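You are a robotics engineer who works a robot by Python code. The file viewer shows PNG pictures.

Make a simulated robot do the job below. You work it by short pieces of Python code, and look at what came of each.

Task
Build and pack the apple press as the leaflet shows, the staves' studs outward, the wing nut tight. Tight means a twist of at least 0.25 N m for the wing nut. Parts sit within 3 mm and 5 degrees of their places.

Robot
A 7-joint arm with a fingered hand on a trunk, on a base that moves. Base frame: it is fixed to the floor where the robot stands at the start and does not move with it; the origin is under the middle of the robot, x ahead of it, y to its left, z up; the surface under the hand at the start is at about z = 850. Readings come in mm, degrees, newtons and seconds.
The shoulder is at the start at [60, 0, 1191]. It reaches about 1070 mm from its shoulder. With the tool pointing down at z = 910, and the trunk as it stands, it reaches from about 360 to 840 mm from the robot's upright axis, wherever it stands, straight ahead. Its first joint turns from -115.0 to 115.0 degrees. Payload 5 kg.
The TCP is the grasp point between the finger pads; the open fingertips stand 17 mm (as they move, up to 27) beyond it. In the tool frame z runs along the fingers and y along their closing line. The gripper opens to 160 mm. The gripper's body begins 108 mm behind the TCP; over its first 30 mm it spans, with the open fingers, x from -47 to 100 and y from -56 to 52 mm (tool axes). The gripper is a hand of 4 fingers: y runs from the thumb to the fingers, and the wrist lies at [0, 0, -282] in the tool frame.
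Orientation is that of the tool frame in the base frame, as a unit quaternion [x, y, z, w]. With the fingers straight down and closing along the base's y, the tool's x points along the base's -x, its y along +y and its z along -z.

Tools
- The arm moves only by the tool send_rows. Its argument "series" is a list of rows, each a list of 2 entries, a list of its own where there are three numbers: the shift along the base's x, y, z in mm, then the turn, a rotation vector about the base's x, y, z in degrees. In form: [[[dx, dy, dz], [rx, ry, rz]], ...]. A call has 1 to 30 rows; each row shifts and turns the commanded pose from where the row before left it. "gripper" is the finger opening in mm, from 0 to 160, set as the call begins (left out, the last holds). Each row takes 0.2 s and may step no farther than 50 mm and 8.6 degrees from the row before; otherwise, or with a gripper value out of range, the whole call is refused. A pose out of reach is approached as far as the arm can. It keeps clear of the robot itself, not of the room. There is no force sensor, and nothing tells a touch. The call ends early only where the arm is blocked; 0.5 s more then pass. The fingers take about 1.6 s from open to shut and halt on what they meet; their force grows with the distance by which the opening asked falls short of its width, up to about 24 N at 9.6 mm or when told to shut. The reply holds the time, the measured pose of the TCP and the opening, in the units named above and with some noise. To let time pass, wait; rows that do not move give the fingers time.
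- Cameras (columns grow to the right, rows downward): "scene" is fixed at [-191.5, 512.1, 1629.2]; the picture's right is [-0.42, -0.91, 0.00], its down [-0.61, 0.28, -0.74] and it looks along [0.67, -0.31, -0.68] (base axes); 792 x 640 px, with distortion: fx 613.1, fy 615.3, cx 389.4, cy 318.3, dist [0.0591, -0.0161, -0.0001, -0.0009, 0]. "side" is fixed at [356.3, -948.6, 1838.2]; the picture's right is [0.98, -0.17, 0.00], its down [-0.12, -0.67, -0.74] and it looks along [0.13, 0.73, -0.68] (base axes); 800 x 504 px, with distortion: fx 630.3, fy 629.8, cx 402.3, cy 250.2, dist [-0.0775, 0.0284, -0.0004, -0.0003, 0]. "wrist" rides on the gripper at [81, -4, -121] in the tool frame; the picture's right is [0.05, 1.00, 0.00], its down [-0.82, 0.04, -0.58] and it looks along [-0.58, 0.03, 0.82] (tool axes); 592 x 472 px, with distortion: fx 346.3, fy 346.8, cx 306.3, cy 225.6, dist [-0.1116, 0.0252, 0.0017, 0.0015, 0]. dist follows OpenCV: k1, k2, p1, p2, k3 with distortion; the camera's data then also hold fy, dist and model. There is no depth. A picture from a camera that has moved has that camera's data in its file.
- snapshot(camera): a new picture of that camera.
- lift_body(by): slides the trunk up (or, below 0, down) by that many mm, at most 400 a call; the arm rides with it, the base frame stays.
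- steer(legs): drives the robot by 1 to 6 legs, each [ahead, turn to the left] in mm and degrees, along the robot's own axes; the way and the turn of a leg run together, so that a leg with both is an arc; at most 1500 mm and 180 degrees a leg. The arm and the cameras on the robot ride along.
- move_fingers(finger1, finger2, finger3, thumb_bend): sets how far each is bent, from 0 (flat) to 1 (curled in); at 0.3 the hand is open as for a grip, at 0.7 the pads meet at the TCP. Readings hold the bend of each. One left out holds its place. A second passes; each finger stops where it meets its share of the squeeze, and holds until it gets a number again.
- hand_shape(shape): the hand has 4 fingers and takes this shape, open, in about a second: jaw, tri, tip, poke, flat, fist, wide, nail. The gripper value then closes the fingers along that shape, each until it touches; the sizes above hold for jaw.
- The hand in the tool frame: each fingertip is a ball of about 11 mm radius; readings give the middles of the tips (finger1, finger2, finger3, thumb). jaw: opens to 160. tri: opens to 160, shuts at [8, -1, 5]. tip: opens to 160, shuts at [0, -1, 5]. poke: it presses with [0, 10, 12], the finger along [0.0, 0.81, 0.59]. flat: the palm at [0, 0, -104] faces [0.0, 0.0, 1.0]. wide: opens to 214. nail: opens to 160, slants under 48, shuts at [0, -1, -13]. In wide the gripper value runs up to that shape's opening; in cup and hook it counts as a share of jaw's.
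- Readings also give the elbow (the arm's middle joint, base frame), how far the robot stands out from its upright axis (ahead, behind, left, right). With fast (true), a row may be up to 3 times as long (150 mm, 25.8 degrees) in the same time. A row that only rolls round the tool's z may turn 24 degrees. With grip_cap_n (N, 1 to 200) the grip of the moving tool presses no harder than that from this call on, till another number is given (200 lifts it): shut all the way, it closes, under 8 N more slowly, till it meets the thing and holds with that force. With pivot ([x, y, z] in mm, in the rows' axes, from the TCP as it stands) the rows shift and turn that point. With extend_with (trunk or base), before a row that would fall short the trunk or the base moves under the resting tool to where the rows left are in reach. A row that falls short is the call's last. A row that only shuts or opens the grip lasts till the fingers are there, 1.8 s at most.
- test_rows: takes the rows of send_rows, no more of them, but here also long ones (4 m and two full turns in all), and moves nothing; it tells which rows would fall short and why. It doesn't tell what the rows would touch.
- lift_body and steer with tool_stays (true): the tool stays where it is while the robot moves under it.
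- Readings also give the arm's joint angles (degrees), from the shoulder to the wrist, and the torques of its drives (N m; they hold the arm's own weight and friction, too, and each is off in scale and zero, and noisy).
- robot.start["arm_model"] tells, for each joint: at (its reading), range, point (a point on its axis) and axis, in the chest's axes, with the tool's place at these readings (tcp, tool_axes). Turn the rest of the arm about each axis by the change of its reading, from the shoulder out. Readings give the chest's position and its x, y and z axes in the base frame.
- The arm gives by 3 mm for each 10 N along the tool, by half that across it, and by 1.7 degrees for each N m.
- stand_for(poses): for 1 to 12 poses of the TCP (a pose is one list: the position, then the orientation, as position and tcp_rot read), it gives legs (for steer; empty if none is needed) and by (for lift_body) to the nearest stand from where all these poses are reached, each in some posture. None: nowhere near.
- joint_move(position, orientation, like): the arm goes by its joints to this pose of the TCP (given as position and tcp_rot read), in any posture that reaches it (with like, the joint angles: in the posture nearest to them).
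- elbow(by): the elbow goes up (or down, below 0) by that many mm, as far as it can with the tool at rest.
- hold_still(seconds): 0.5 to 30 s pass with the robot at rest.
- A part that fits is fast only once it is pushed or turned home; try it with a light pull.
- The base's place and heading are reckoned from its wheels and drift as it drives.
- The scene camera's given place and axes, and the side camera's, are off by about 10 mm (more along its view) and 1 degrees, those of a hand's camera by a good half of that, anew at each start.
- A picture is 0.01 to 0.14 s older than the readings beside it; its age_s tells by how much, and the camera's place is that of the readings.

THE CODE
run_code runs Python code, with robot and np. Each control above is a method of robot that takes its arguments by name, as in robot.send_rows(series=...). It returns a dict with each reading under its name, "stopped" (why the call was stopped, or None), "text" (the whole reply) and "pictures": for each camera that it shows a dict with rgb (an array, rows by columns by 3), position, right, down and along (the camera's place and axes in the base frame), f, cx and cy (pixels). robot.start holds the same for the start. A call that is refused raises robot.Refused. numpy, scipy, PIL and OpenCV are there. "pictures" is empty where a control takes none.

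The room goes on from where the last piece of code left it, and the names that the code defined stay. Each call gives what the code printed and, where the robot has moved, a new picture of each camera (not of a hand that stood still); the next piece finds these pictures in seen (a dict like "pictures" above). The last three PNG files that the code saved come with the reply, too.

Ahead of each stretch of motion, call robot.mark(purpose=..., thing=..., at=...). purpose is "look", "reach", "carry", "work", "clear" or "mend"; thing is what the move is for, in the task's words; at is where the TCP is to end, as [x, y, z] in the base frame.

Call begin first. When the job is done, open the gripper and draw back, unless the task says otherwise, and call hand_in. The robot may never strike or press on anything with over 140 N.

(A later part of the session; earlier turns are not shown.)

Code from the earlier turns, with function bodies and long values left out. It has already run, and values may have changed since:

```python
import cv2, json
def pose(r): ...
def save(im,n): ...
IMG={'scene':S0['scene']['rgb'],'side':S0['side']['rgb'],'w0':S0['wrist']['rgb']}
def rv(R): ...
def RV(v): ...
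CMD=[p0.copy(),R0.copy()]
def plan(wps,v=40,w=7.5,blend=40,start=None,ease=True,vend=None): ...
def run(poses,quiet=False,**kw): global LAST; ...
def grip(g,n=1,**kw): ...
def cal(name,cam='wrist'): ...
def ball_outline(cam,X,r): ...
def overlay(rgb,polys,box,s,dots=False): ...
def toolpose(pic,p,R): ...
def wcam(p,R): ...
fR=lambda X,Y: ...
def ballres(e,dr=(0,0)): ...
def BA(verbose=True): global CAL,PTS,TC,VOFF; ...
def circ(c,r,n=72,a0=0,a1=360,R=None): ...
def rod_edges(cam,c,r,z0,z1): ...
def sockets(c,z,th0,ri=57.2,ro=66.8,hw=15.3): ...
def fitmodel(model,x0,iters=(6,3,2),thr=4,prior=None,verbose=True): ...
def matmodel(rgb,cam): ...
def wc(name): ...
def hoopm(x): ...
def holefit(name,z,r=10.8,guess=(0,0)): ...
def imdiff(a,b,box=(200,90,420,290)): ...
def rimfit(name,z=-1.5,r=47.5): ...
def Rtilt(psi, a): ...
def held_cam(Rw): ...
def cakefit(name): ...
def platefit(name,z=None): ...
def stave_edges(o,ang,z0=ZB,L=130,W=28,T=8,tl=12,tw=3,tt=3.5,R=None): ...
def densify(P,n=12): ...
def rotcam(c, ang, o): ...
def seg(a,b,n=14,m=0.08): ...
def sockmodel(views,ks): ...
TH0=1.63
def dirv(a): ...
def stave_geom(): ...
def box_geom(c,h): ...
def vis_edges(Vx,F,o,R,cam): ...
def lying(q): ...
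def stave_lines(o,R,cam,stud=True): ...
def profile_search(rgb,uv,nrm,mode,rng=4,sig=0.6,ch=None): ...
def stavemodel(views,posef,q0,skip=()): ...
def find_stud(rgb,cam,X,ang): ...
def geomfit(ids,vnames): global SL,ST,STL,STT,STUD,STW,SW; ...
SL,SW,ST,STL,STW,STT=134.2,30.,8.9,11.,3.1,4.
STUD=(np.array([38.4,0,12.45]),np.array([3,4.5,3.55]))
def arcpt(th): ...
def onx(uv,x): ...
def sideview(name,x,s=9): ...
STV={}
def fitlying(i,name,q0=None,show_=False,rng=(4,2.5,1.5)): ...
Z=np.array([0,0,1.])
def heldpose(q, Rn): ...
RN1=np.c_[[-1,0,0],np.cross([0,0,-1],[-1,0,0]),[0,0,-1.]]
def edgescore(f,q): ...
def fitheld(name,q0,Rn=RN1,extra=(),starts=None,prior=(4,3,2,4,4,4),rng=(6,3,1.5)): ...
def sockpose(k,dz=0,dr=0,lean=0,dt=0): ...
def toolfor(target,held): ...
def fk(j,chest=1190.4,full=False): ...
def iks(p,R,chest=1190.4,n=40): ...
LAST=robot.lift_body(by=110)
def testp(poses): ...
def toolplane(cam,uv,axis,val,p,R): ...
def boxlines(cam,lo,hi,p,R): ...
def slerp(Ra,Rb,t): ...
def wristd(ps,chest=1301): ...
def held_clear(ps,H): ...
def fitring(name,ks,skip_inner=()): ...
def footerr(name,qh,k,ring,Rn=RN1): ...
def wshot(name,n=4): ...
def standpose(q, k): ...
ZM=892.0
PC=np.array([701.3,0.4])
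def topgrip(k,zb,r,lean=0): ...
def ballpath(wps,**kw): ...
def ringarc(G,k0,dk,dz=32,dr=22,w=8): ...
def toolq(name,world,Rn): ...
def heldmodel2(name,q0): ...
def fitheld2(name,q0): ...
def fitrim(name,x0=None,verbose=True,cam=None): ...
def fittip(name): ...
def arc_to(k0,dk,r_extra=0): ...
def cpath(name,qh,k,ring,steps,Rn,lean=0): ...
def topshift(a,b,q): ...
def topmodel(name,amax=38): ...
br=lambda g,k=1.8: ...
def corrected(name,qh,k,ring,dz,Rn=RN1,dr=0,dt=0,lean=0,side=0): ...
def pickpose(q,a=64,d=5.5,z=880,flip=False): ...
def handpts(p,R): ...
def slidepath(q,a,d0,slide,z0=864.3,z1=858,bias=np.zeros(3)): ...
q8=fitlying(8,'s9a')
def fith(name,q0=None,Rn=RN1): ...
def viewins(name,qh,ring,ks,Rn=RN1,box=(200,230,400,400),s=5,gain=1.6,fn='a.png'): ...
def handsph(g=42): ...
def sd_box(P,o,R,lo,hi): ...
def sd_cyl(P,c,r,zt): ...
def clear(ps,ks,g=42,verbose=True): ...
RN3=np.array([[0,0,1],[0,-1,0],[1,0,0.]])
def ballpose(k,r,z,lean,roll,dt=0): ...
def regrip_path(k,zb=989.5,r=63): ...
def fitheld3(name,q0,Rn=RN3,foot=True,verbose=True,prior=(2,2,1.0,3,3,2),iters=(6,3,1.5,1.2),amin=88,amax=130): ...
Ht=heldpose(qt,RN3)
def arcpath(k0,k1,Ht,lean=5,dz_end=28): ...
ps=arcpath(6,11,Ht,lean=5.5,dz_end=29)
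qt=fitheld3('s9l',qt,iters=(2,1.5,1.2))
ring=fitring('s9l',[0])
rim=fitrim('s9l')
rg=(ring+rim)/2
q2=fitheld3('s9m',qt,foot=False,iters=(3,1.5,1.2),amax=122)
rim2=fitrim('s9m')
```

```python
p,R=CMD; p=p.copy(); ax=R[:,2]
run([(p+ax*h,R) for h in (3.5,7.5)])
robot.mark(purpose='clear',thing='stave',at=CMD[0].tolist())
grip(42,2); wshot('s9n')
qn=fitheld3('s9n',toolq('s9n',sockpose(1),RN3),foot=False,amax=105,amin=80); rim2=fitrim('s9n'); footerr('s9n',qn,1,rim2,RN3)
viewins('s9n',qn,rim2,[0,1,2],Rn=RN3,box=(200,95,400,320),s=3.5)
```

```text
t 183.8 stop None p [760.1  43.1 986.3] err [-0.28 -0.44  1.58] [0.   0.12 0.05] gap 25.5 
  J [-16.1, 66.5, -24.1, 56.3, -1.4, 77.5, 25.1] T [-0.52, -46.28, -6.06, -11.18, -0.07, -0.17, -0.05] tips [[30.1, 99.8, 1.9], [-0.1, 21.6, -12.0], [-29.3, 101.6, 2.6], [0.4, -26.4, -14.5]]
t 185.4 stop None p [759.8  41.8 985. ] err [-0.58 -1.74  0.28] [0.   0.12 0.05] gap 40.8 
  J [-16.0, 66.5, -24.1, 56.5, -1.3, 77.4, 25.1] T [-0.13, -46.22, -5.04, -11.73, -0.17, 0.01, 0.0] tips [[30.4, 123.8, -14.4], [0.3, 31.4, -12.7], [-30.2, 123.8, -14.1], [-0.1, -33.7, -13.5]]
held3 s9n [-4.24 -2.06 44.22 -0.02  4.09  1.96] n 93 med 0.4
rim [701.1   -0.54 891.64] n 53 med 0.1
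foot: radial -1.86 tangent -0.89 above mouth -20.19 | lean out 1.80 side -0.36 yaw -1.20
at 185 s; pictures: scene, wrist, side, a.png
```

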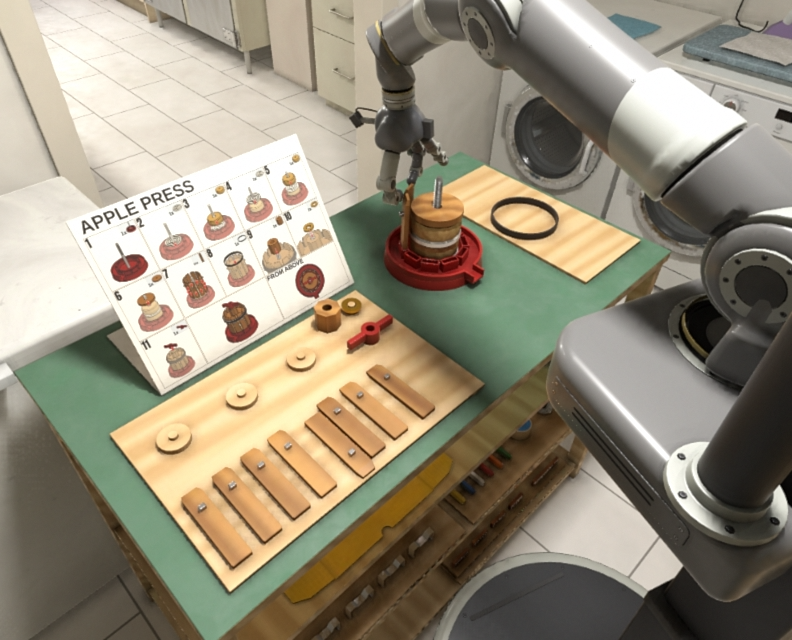

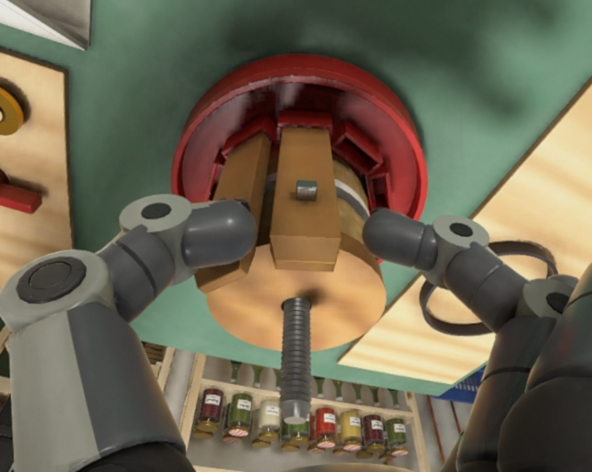

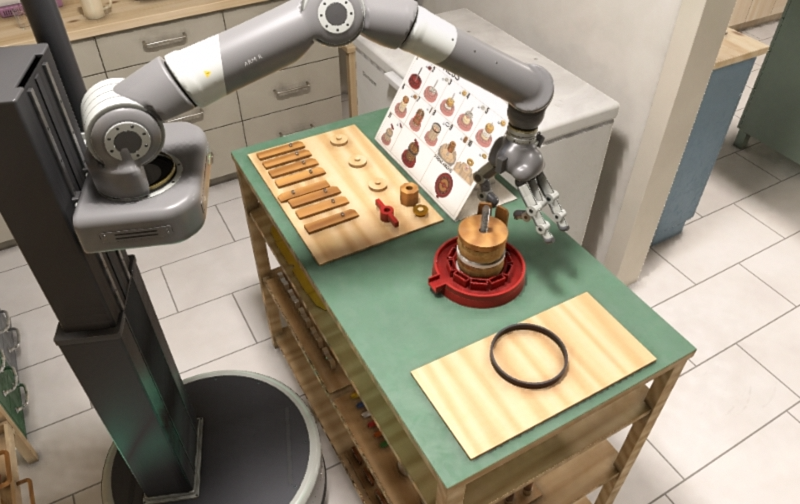

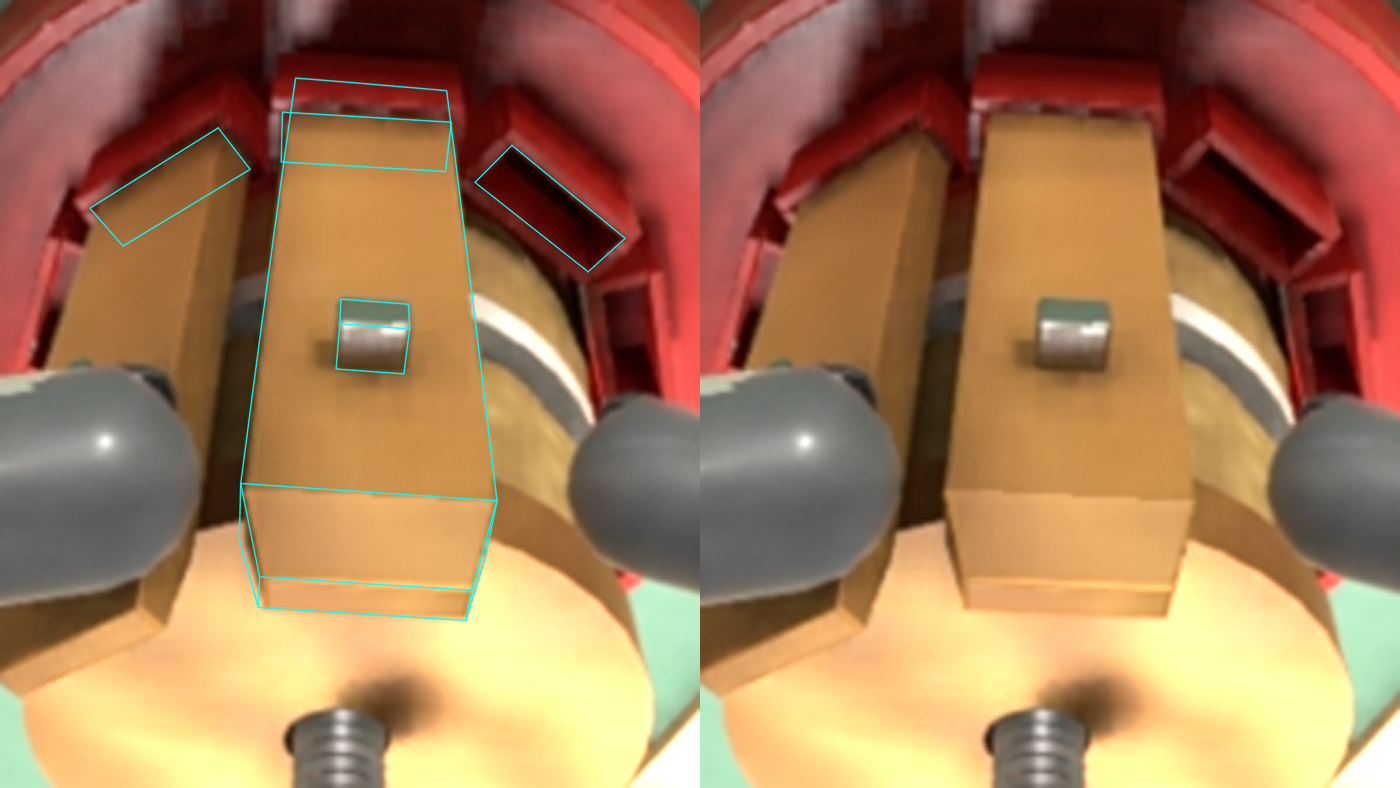

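```python
def standing(k,x):  # x: dz, lean, dr, dt, side
    o,R=sockpose(k,x[0],x[2],x[1],x[3]); n=dirv(TH0+36*k); piv=o+R@[SL-11,0,ST/2]; Q=RV(n*x[4]); return piv+Q@(o-piv),Q@R
def fitstand(views,k,starts=((0,0),(0,1.5),(0,3),(0,-1.5),(0,-3),(5,4)),off=np.zeros(3)):
    best=None
    for dz,l in starts:
        x0=np.array([dz,l,-l*.19,0,0.]); pf=lambda x:(standing(k,x)[0]+off,standing(k,x)[1])
        f=stavemodel(views,pf,x0); x=fitmodel(f,x0,iters=(3,1.5),thr=2,prior=[2,2,.3,.5,1],verbose=False); s=edgescore(f,x)
        if best is None or s>best[0]: best=(s,x)
    print('socket',k,'dz,lean,dr,dt,side',best[1],'score',round(best[0])); return best[1]
off=rim2-[*PC,ZM]
x1=fitstand([(IMG['s9n'],wc('s9n'))],1,off=off); x2=fitstand([(IMG['s9n'],wc('s9n'))],2,off=off)
L=[]
for k,x in((1,x1),(2,x2)): o,R=standing(k,x); L+=stave_lines(o+off,R,wc('s9n'))
save(overlay(br('s9n',1.4),L,(180,95,400,320),4.5),'a.png')
print(STW,STT,STL,STUD)
```

```text
socket 1 dz,lean,dr,dt,side [-0.49  0.64 -1.55 -0.71 -0.08] score 966
socket 2 dz,lean,dr,dt,side [-0.27 -0.1  -0.83  0.17  0.5 ] score 946
3.1 4.0 11.0 (array([38.4 ,  0.  , 12.45]), array([3.  , 4.5 , 3.55]))
at 185 s; pictures: a.png
```

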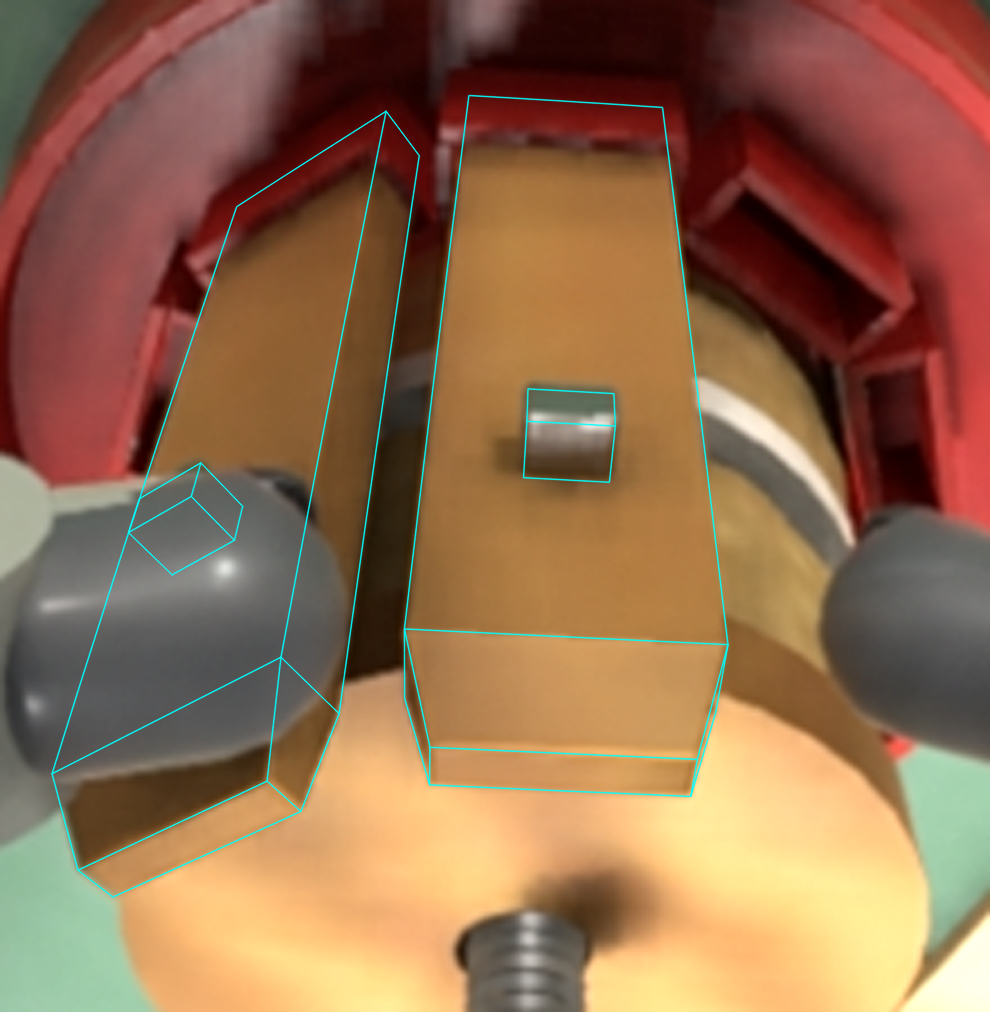

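```python
STV[8]=q8.copy(); FILLED=[1,2]
H=pickpose(STV[8],z=885); p0,R0=CMD
wps=[(p0-R0[:,2]*48,R0),(np.array([725,78,1062.]),slerp(R0,H[1],.25)),(np.array([600,135,1052.]),slerp(R0,H[1],.6)),(H[0]+[25,-8,55],H[1]),H]
ps=plan(wps,v=46,w=8.2,blend=25); print(len(ps)); testp(ps); cl=clear(ps,FILLED)
```

```text
14
every row is in reach
[('st2', 3.9, 12), ('st2', 31.4, 12), ('st1', 51.9, 0), ('spindle', 14.0, 36), ('spindle', 9.2, 36), ('spindle', 23.2, 44), ('spindle', 41.2, 44), ('stack', 54.2, 44), ('stack', 71.6, 44), ('stack', 104.4, 44), ('table', 82.8, 56), ('table', 53.8, 56), ('table', 28.0, 36), ('table', 15.0, 36)]
at 185 s; pictures: scene, wrist, side
```

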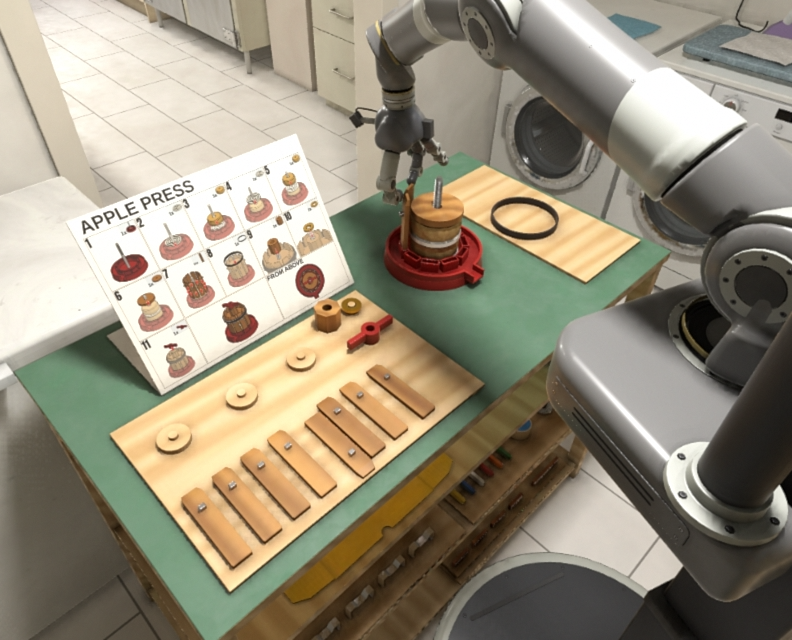

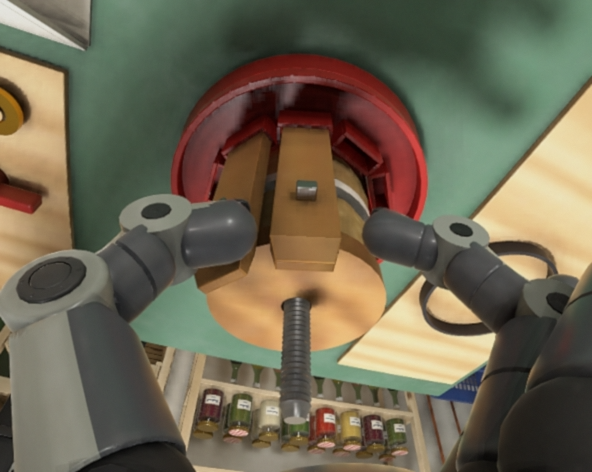

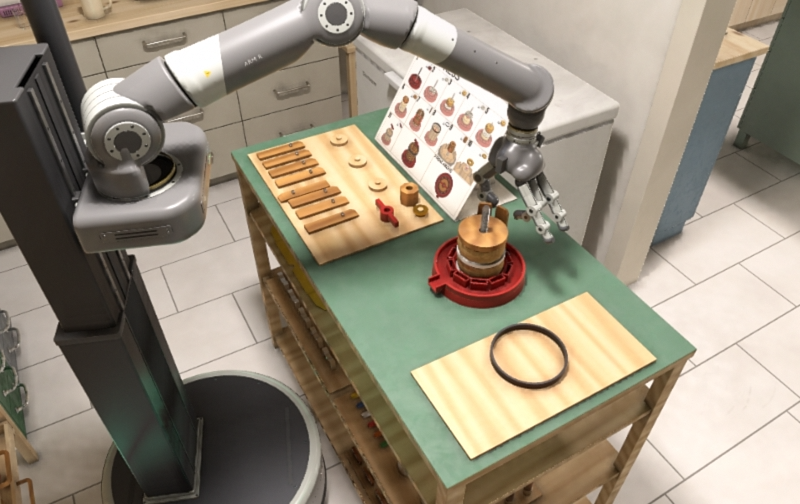

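```python
robot.mark(purpose='reach',thing='stave',at=H[0].tolist())
run(ps); wshot('s8h')
def lookrow(name,ids):
    c=wc(name); L=[]
    for i in ids: STV[i]=fitlying(i,name); L+=stave_lines(*lying(STV[i]),c)
    save(overlay(br(name,1.2),L,(0,0,450,400),2),'a.png')
def gapat(i,j,a=64):
    P=STV[i][:2]-a*dirv(STV[i][2])[:2]; n=dirv(STV[j][2]+90)[:2]; return abs((STV[j][:2]-P)@n)-30
lookrow('s8h',[8,7]); print('gap',gapat(8,7))
```

```text
t 188.6 stop None p [398.5 218.3 886. ] err [-0.46 -0.52  1.  ] [-0.34 -0.06 -0.08] gap 40.8 
  J [-44.5, 45.6, -12.3, 126.0, 39.6, 14.5, 59.5] T [0.47, -30.7, -2.46, -2.95, 0.04, -0.21, -0.13] tips [[30.4, 123.8, -14.4], [0.3, 31.4, -12.7], [-29.8, 125.2, -14.8], [-0.1, -33.7, -13.5]]
stave 8 [458.47 245.42  19.76   0.01] stud 0.8 score 673
stave 7 [440.66 301.64  19.14   0.  ] stud 0.85 score 905
gap 29.635355254759062
at 189 s; pictures: scene, wrist, side, a.png
```

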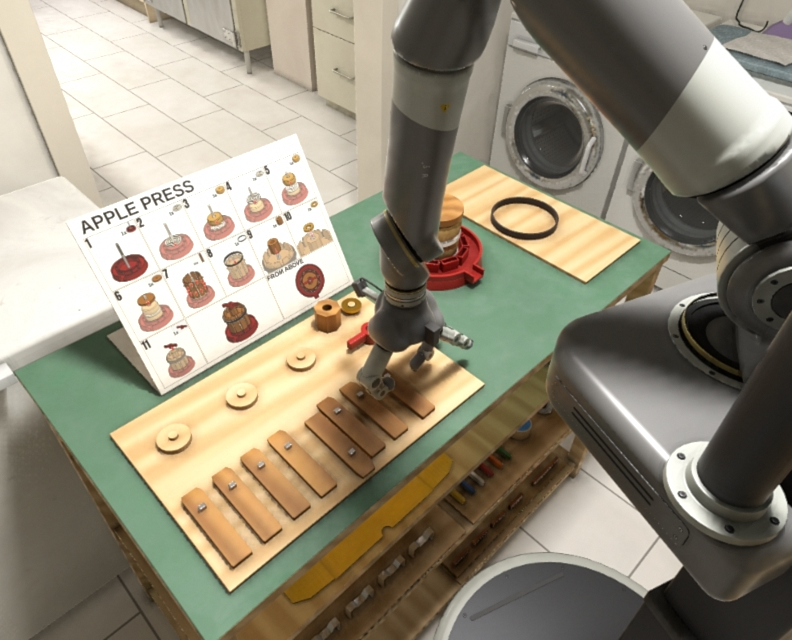

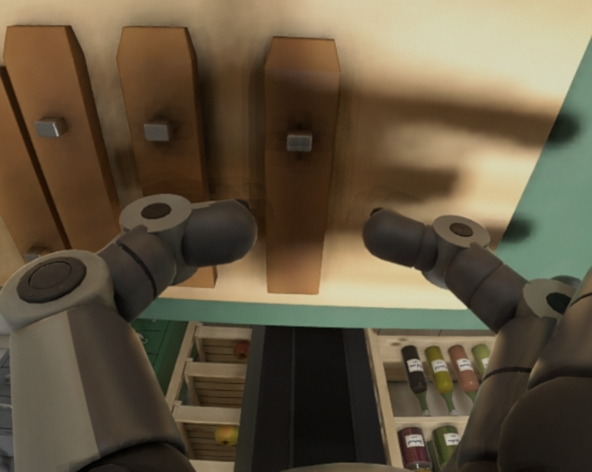

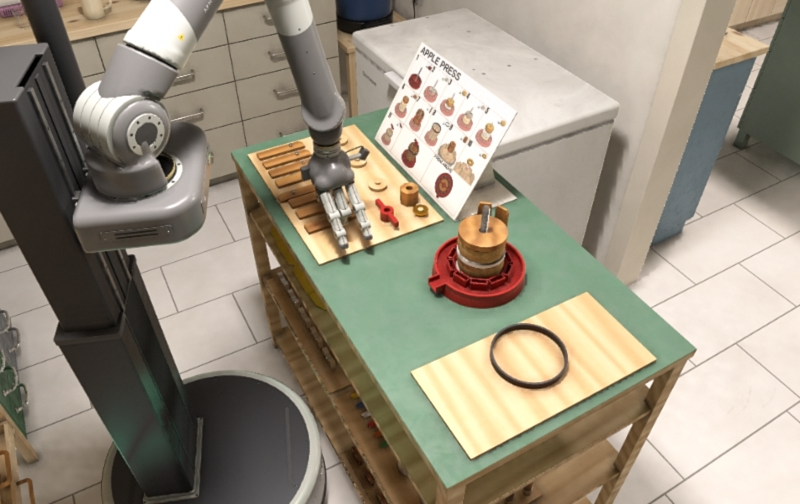

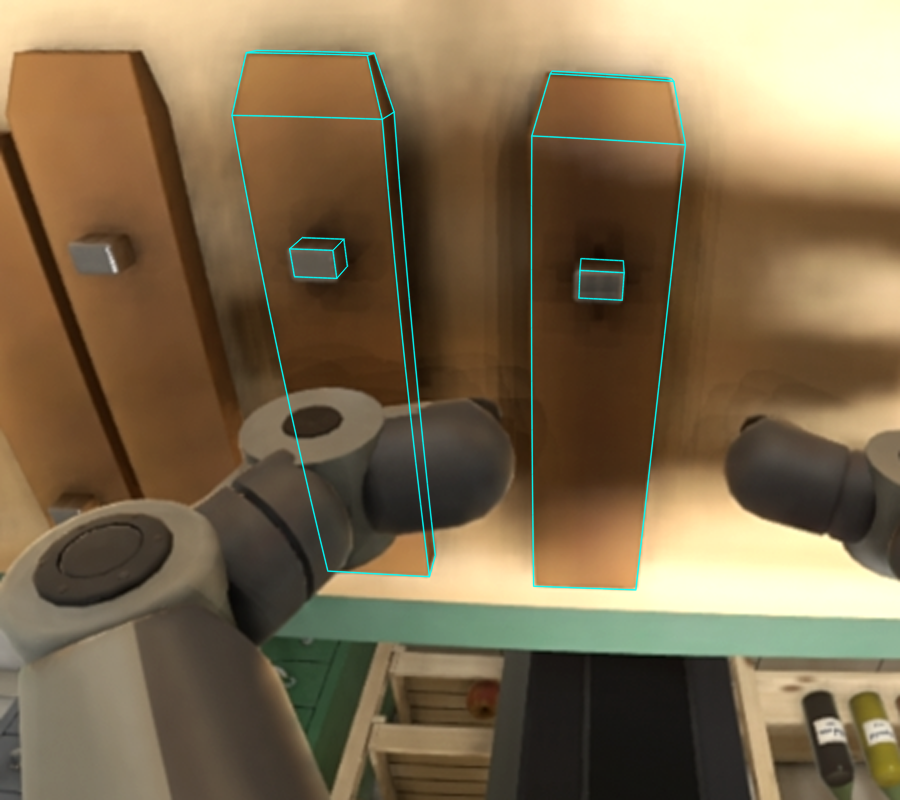

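```python
def slidepath2(q,a,gap,d0=5.5,bias=np.zeros(3)):
    P=lambda d,z:(pickpose(q,a,d,z)[0]+bias,pickpose(q,a,d,z)[1])
    e0=d0+15+gap; zf=lambda e:min(864.3,858+0.45*max(0,58.5-e)); slide=max(0,59-e0)
    ps=[P(d0,zf(e0)+11),P(d0,zf(e0)+3),P(d0,zf(e0))]
    n=int(np.ceil(slide/6))
    for i in range(1,n+1): ps.append(P(d0+slide*i/n,zf(e0+slide*i/n)))
    return ps
def pick(i,gap,a=64,name=None):
    err=pose(LAST)[0]-CMD[0]; ps=slidepath2(STV[i],a,gap,bias=-err*[0.6,0.6,0])
    robot.mark(purpose='reach',thing='stave',at=ps[-1][0].tolist())
    run(ps); grip(0,2,grip_cap_n=5)
    p,R=CMD; p=p.copy()
    robot.mark(purpose='carry',thing='stave',at=(p+Z*53).tolist())
    run([(p+Z*h,R) for h in (2,7,17,33,53)]); wshot(name)
    T=np.array(LAST['fingertips']); qh=fith(name,[a-64,(T[1,1]+T[3,1])/2+1,0,0,0,0])
    save(overlay(br(name,1.3),stave_lines(*heldpose(qh,RN1),TC),(150,0,450,380),2.5),'a.png'); return qh
qh=pick(8,gapat(8,7),name='s8b')
def carrypath(qh,k,dz=30,lean=0):
    Hh=heldpose(qh,RN1); T1=toolfor(sockpose(k,36,22,lean),Hh); T2=toolfor(sockpose(k,dz,1.0,lean),Hh); R0=CMD[1]
    wps=[(np.array([515,65,968.]),slerp(R0,T1[1],0.25)),(np.array([580,-35,972.]),slerp(R0,T1[1],0.68)),T1,T2]
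    ps=plan(wps,v=42,w=7.5,blend=30); print(len(ps)); testp(ps); print(min(wristd(ps))); print(held_clear(ps,Hh)); return ps
ps=carrypath(qh,6)
```

```text
t 190.0 stop None p [403.4 209.8 860.2] err [ 0.03 -0.78  2.2 ] [-0.02  0.11 -0.06] gap 40.9 
  J [-39.6, 49.1, -8.5, 124.6, 41.6, 10.7, 57.8] T [-0.13, -29.48, -2.52, -1.94, -0.01, -0.35, -0.09] tips [[30.4, 123.8, -14.4], [0.3, 31.4, -12.7], [-29.8, 125.2, -14.8], [-0.1, -33.7, -13.5]]
t 191.9 stop None p [403.6 209.2 859.3] err [ 0.23 -1.38  1.3 ] [-0.23 -0.04 -0.06] gap 21.8 
  J [-40.0, 49.1, -8.8, 124.6, 41.5, 10.7, 58.0] T [-1.12, -28.63, -1.28, -2.52, 0.09, 0.48, 0.01] tips [[30.2, 110.2, -4.6], [-0.1, 18.2, -12.0], [-29.9, 109.3, -2.8], [0.5, -28.0, -13.9]]
t 193.4 stop None p [402.3 210.  911.2] err [-1.07 -0.58  0.2 ] [-0.23 -0.04 -0.17] gap 19.6 
  J [-46.3, 41.9, -15.7, 127.5, 37.2, 18.0, 59.7] T [0.02, -29.46, -3.56, -4.36, -0.04, 0.0, -0.03] tips [[29.6, 102.4, 2.0], [0.6, 18.9, -10.7], [-29.7, 103.9, 0.0], [-0.2, -26.3, -13.0]]
held s8b [ 0.42 -3.08  1.91  1.84 -0.01 -0.18] score 784
held s8b [ 0.43 -3.09  1.88  2.04  0.   -0.18] score 773
16
every row is in reach
354
[(906, 308), (911, 277), (918, 238), (925, 200), (931, 163), (930, 137), (923, 120), (917, 105), (912, 94), (908, 88), (906, 85), (904, 82), (904, 80), (905, 80), (904, 73), (900, 60)]
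at 193 s; pictures: scene, wrist, side, a.png
```

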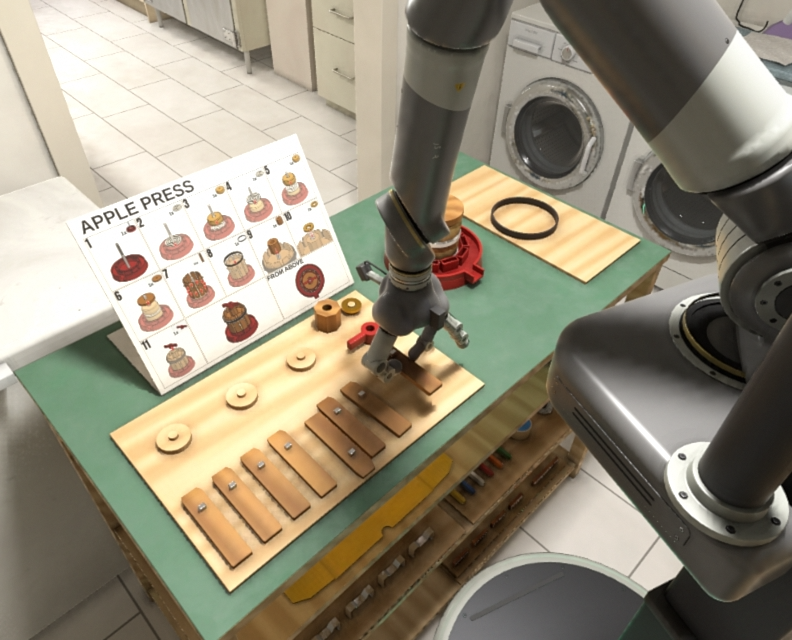

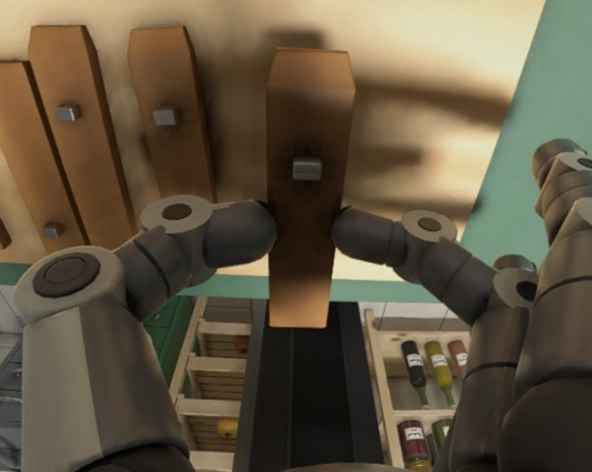

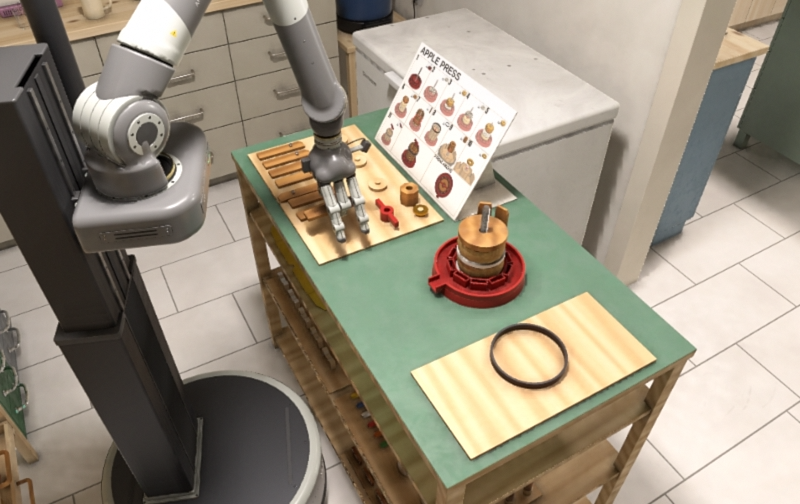

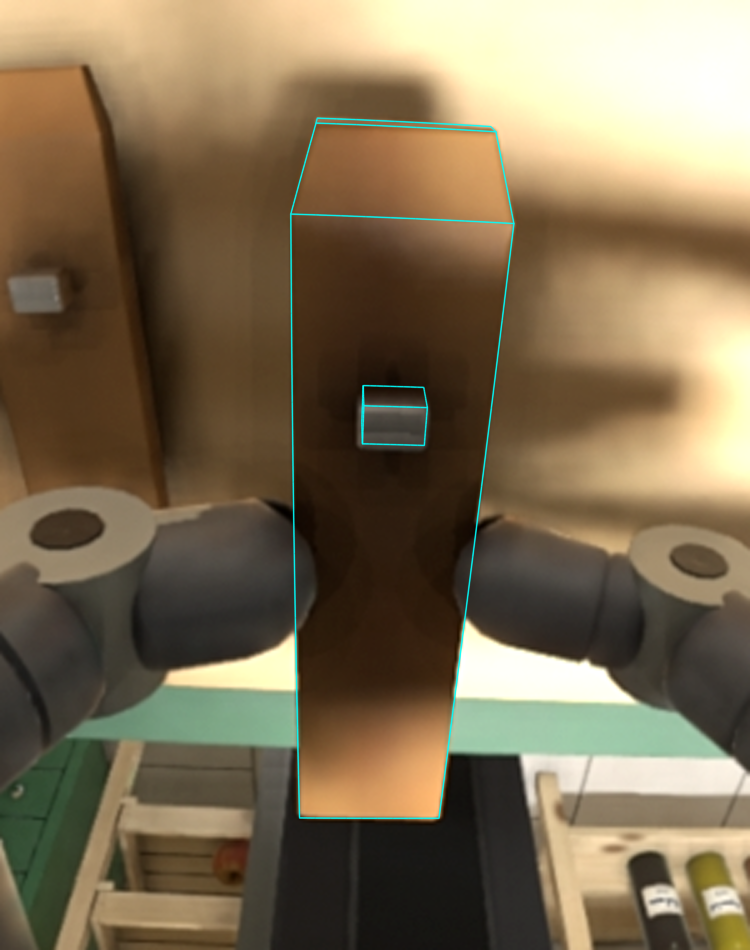

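```python
def slip(a,b,q,Rn):
    """image shift of the held stave's top and shoulder edges between two pictures (px)"""
    Vx,F=stave_geom(); o,R=heldpose(q,Rn); W=o+Vx@R.T; out=[]
    for i,j in((6,7),(11,8)):
        uv=TC.proj(seg(W[i],W[j],12,.15)); n=np.tile([0,1.],(12,1)); m=[profile_search(IMG[g],uv,n,'edge',5 if i==11 else 2.5)[0][:,1] for g in(a,b)]; out.append(np.median(m[1]-m[0]))
    c=TC.proj((o+R@[38.4,0,16])[None])[0].round().astype(int); g=lambda n,r:cv2.cvtColor(IMG[n][c[1]-r:c[1]+r,c[0]-r:c[0]+r],cv2.COLOR_RGB2GRAY)
    M=cv2.matchTemplate(cv2.resize(g(b,30),None,fx=4,fy=4,interpolation=cv2.INTER_CUBIC),cv2.resize(g(a,17),None,fx=4,fy=4,interpolation=cv2.INTER_CUBIC),cv2.TM_CCOEFF_NORMED)
    s=(np.array(cv2.minMaxLoc(M)[3])-52)/4; print('slip px: edges',np.round(out,2),'stud',s); return np.abs(s).max()
def insertH(ps,qh,k,nm,ks,lean=0):
    robot.mark(purpose='carry',thing='stave',at=(ps[-1][0]-Z*28).tolist())
    run(ps); wshot(nm+'c'); sk=(k,)
    qh=fith(nm+'c',qh); ring=fitring(nm+'c',ks,skip_inner=sk); footerr(nm+'c',qh,k,ring)
    run([corrected(nm+'c',qh,k,ring,dz,lean=lean) for dz in (26,23.7)],quiet=True); wshot(nm+'d')
    qh=fith(nm+'d',qh); ring=fitring(nm+'d',ks,skip_inner=sk); f,Rw=footerr(nm+'d',qh,k,ring)
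    run([corrected(nm+'d',qh,k,ring,dz,lean=lean) for dz in (22.8,21,18.5)]); wshot(nm+'e')
    s=slip(nm+'d',nm+'e',qh,RN1); ring2=fitring(nm+'e',[j for j in ks if j!=k] or ks); footerr(nm+'e',qh,k,ring2)
    viewins(nm+'e',qh,ring2,ks,box=(240,290,350,370),s=7); return qh,ring
ps=carrypath(qh,6,dz=28)
qh,ring=insertH(ps,qh,6,'s8',[5,6,7])
```

```text
17
every row is in reach
354
[(906, 309), (911, 280), (917, 244), (923, 208), (930, 173), (931, 145), (926, 127), (920, 112), (915, 100), (911, 91), (907, 87), (905, 84), (904, 81), (904, 80), (905, 80), (902, 72), (898, 60)]
t 197.6 stop None p [649.7 -41.5 969.1] err [-1.46  0.57  1.04] [0.22 0.09 0.05] gap 19.7 
  J [75.0, 94.1, 43.6, 106.0, -90.1, -49.8, 97.5] T [-0.57, -30.2, 12.28, 3.84, -0.14, -2.25, -0.08] tips [[30.4, 100.6, 1.5], [0.6, 18.9, -10.7], [-29.7, 103.9, 0.0], [-0.2, -26.3, -13.0]]
held s8c [ 0.27 -3.05  2.06  0.89  0.14 -0.01] score 772
held s8c [ 0.23 -3.01  2.19  0.39  0.06 -0.01] score 728
fit [701.45   1.04 892.38] n 72 med 0.21
foot: radial 1.91 tangent -0.72 above mouth 7.42 | lean out 0.09 side -0.35 yaw -1.60
held s8d [ 0.14 -2.88  2.27 -3.05 -0.4  -0.08] score 770
held s8d [ 0.09 -2.87  2.32 -3.32 -0.49 -0.05] score 751
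fit [701.4    1.02 891.94] n 68 med 0.2
foot: radial 1.48 tangent 1.53 above mouth 1.99 | lean out -0.55 side 0.31 yaw -3.85
t 199.2 stop None p [652.  -40.  958.5] err [-1.22 -0.35  1.06] [ 0.11 -0.15 -0.14] gap 19.7 
  J [71.4, 93.6, 41.6, 100.3, -96.4, -54.9, 107.8] T [-0.18, -29.78, 11.13, 3.97, -0.02, -2.2, -0.17] tips [[30.4, 100.6, 1.5], [0.2, 17.5, -12.5], [-29.7, 103.9, 0.0], [0.3, -26.8, -12.9]]
slip px: edges [-0.2 -0.9] stud [-1.5 -0.5]
fit [701.77   1.19 891.86] n 59 med 0.19
foot: radial -0.83 tangent -0.46 above mouth -3.53 | lean out 0.16 side -0.09 yaw -0.05
at 199 s; pictures: scene, wrist, side, a.png
```

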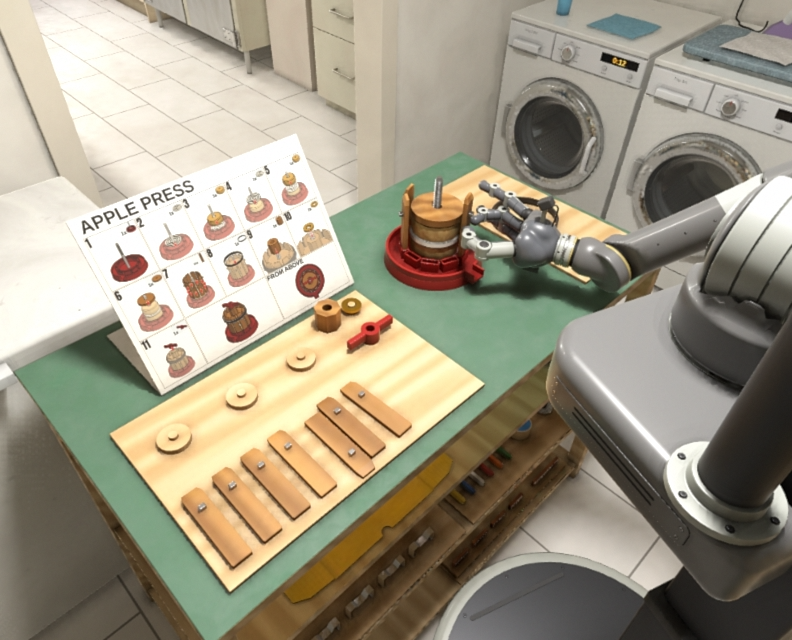

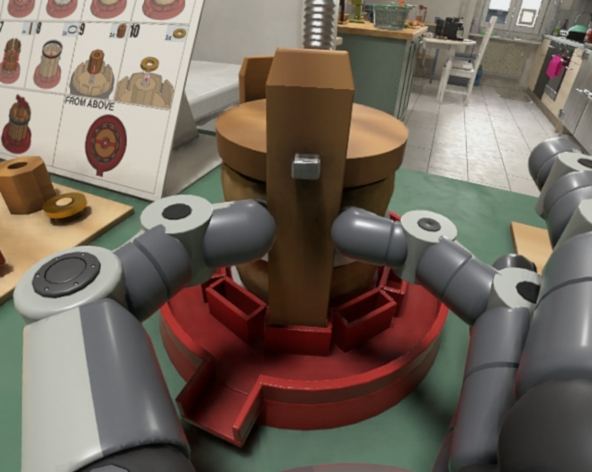

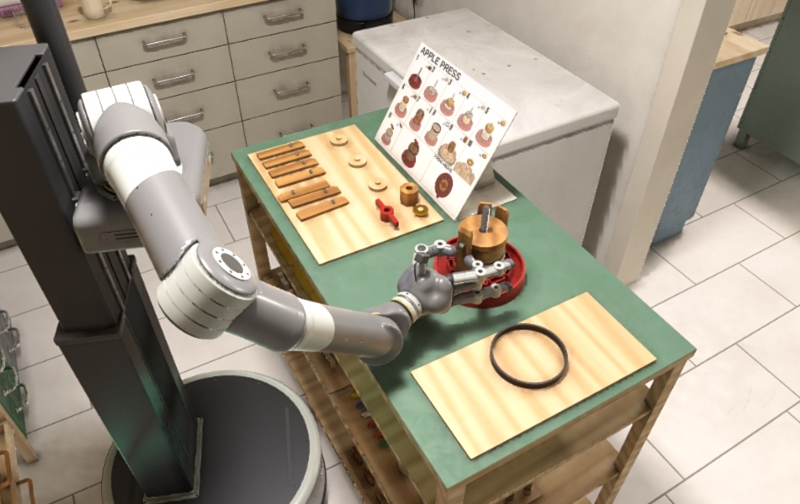

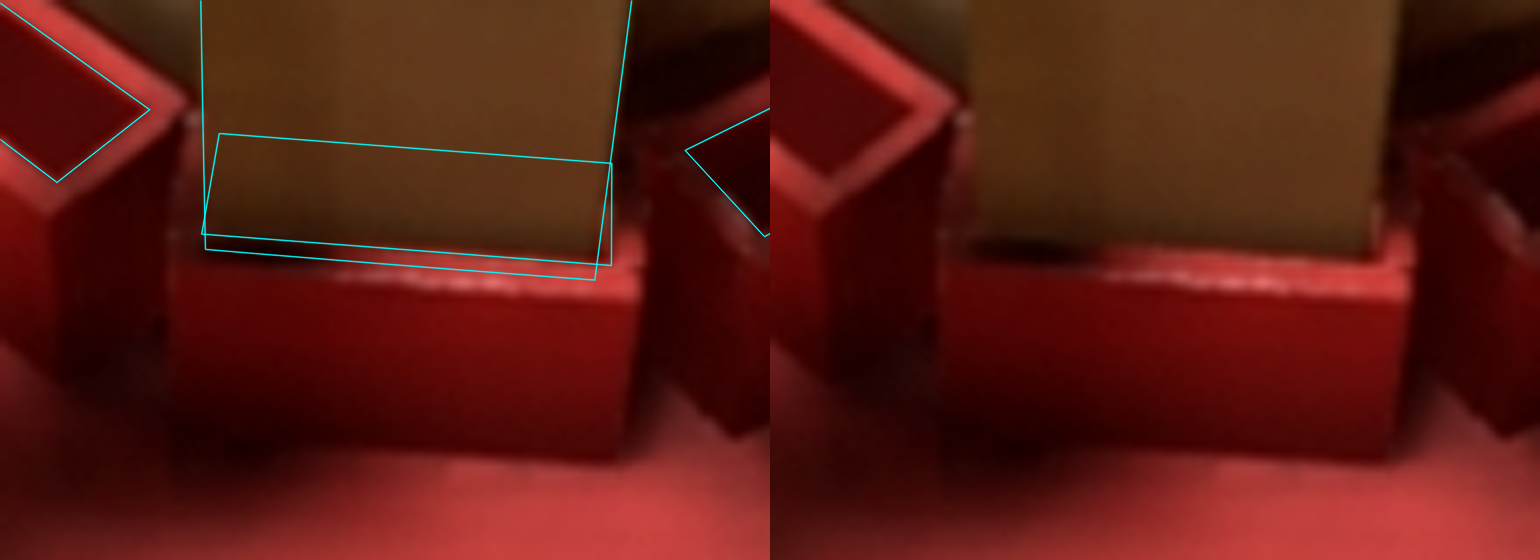

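```python
p,R=CMD; p=p.copy(); c=p+R@qh[:3]
ps=[]
for h,a in((4,-2),(11,-3),(17,-3)):
    Q=RV([0,0,a]); ps.append((c+Q@(p-c)-Z*h,Q@R))
run(ps)
robot.mark(purpose='clear',thing='stave',at=CMD[0].tolist())
grip(42,2); wshot('s8f'); x=fitstand([(IMG['s8f'],wc('s8f'))],6,starts=((0,0),(0,1.5),(0,-1.5),(18,0)))
def regrip(k,nm):
    ps=ballpath([ballpose(k,98,962,76,-3),ballpose(k,120,1003,48,-62),ballpose(k,108,1030,20,-128),ballpose(k,76,1024,3,-175),ballpose(k,63,1000,0,-180)],v=42,w=8.3,blend=22)
    print(min(c[1] for c in clear(ps[1:-2],FILLED+[k],verbose=False)))
    robot.mark(purpose='reach',thing='stave',at=(ps[-1][0]-Z*12).tolist())
    run(ps); wshot(nm+'g')
    q0=toolq(nm+'g',sockpose(k),RN3); print(q0)
    qs=fitheld3(nm+'g',q0,foot=False,amax=105,amin=80)
    viewins(nm+'g',qs,np.array([*PC,ZM]),[k],Rn=RN3,box=(230,90,390,280),s=4); return qs
if abs(x[0])<2.5: qs=regrip(6,'s8')
```

```text
t 200.1 stop None p [653. -40. 942.] err [-0.03 -0.35  1.56] [0.24 0.24 0.02] gap 19.7 
  J [72.1, 96.3, 41.4, 100.3, -93.9, -53.7, 103.2] T [-0.08, -29.74, 11.81, 3.53, 0.0, -2.23, -0.11] tips [[30.4, 100.6, 1.5], [-0.3, 18.4, -12.1], [-29.7, 103.9, 0.0], [-0.3, -26.0, -12.6]]
t 201.7 stop None p [652.9 -40.1 942.1] err [-0.13 -0.45  1.66] [0.24 0.24 0.02] gap 40.9 
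  J [72.1, 96.2, 41.4, 100.3, -93.9, -53.6, 103.2] T [-1.28, -30.42, 12.14, 3.49, -0.08, -2.19, -0.16] tips [[29.8, 123.8, -15.3], [0.0, 31.6, -11.8], [-30.3, 124.5, -14.4], [-0.5, -33.8, -13.1]]
socket 6 dz,lean,dr,dt,side [ 0.62  0.17 -1.66 -0.79 -0.04] score 695
14.9
t 207.7 stop None p [650.7 -38.1 988.5] err [-0.22 -0.67  0.8 ] [-0.07  0.22  0.04] gap 41.1 
  J [-32.9, 61.6, -54.3, 93.3, 39.4, 67.5, 172.4] T [0.28, -36.32, -10.74, -6.53, 0.03, 0.07, -0.17] tips [[29.8, 123.8, -15.3], [0.0, 31.6, -11.8], [-30.2, 123.9, -14.5], [-0.5, -33.8, -13.1]]
[-1.82 -0.5  48.29  0.13 -0.22  0.08]
held3 s8g [-0.58 -0.12 48.33  0.34  0.18 -0.79] n 96 med 0.27
at 208 s; pictures: scene, wrist, side, a.png
```

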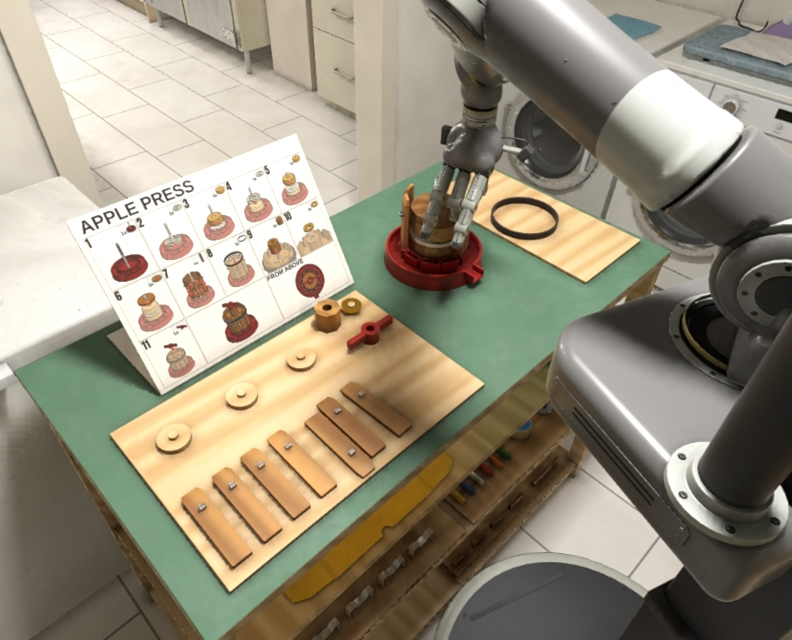

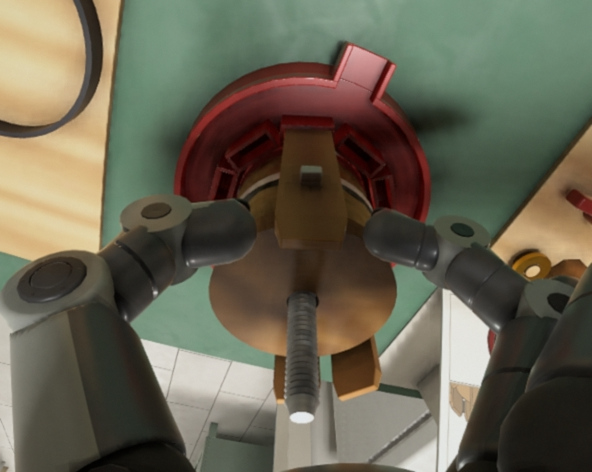

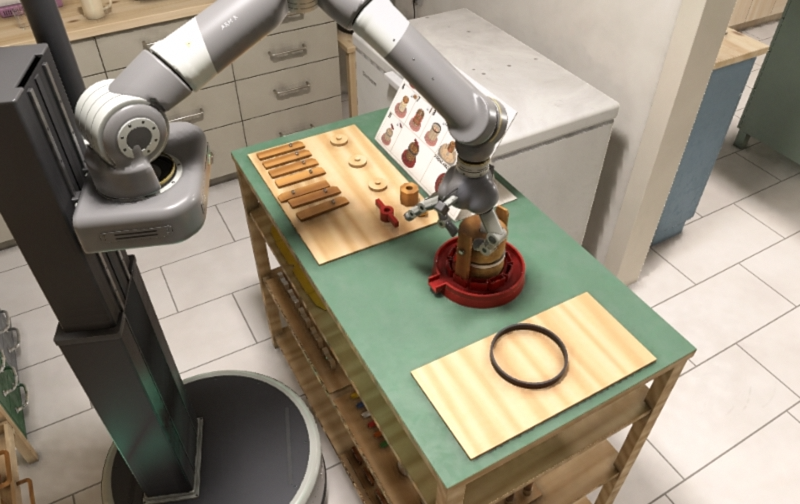

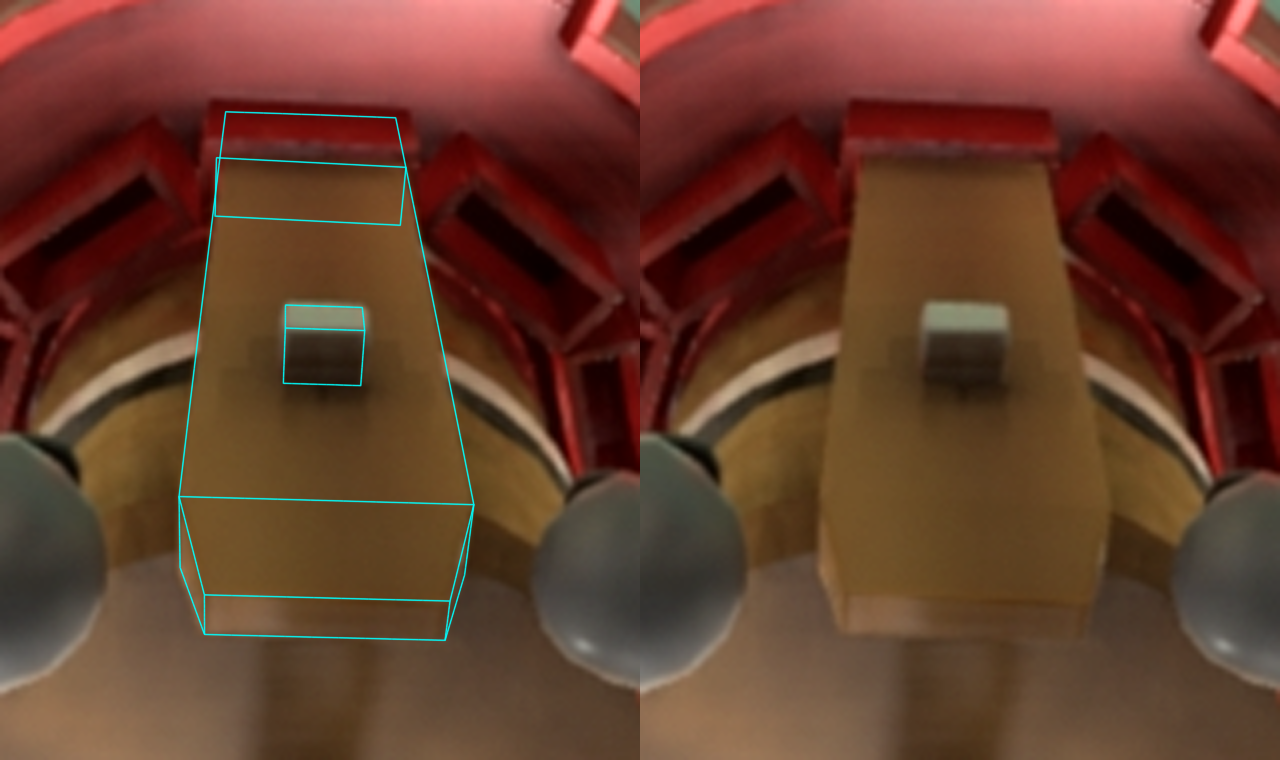

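```python
def topgrab(qs,nm,k=6):
    p,R=CMD; p=p.copy()
    d=R@np.array([qs[0]+0.3,qs[1]+1.4,0]); G=p+d-Z*(qs[2]-36.3)
    run([(p+d*.7-Z*(qs[2]-36.3)*.55,R),(G,R)],quiet=True)
    grip(0,2,grip_cap_n=5); wshot(nm+'i')
    return fitheld3(nm+'i',toolq(nm+'i',sockpose(k),RN3),foot=False,amax=105,amin=80)
def arcpath2(k0,k1,Ht,lean=5.5,dz_end=28):
    p,R=CMD; wps=[]; N=(k1-k0)*2; pre=[(p+Z*h,R) for h in (3,11,24)]; wps=[(p+Z*36,R)]
    for i in range(1,N+1):
        k=k0+i/2; e=min(1,(N-i)/2.)
        wps.append(toolfor(sockpose(k,dz_end+(39-dz_end)*min(1,(N-i)/1.),9*e+(1.0 if i<N else 0),lean*min(1,i/max(N-2,1))),Ht))
    return pre+plan(wps,v=40,w=8.3,blend=12,start=pre[-1])
def measT(name,qt,k,ks,**kw):
    qt=fitheld3(name,qt,**kw); ring=fitring(name,ks); rim=fitrim(name); rg=(ring+rim)/2; footerr(name,qt,k,rg,RN3); return qt,rg
def insertT(ps,qt,k,nm,ks,lean=5.5):
    robot.mark(purpose='carry',thing='stave',at=(ps[-1][0]-Z*18).tolist())
    run(ps); wshot(nm+'k'); qt,rg=measT(nm+'k',qt,k,ks)
    run([corrected(nm+'k',qt,k,rg,dz,RN3,lean=lean) for dz in (25.5,23.3)],quiet=True); wshot(nm+'l')
    qt,rg=measT(nm+'l',qt,k,ks,iters=(2,1.5,1.2)); viewins(nm+'l',qt,rg,[k]+ks,Rn=RN3,box=(265,95,355,160),s=8.5,fn='b.png')
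    run([corrected(nm+'l',qt,k,rg,dz,RN3,lean=lean-.2) for dz in (22.5,20.5,18)]); wshot(nm+'m')
    slip(nm+'l',nm+'m',qt,RN3); rim=fitrim(nm+'m'); footerr(nm+'m',qt,k,rim,RN3)
    viewins(nm+'m',qt,rim,[k],Rn=RN3,box=(255,95,365,285),s=4); return qt,rg
qt=topgrab(qs,'s8'); Ht=heldpose(qt,RN3)
ps=arcpath2(6,10,Ht); print(len(ps)); testp(ps); clear(ps[-5:],FILLED,g=25); print(held_clear(ps[:8],Ht))
```

```text
t 210.3 stop None p [648.7 -36.7 975.6] err [-1.66 -0.46 -0.07] [-0.07  0.22  0.04] gap 25.9 
  J [-34.3, 64.8, -56.6, 93.4, 43.2, 68.8, 170.0] T [-1.09, -35.96, -12.86, -5.89, 0.06, 0.15, -0.09] tips [[29.9, 108.5, -2.7], [0.3, 21.8, -12.3], [-29.8, 107.9, -3.1], [-0.1, -26.7, -13.2]]
held3 s8i [-1.09 -1.79 36.2   0.71  0.3  -1.95] n 84 med 0.2
23
every row is in reach
[('st1', 33.3, 14), ('st1', 25.3, 13), ('st1', 14.4, 13), ('st1', 8.2, 12), ('st1', 5.2, 12)]
[(872, 57), (880, 57), (893, 57), (904, 57), (906, 62), (908, 68), (909, 68), (909, 69)]
at 210 s; pictures: scene, wrist, side
```

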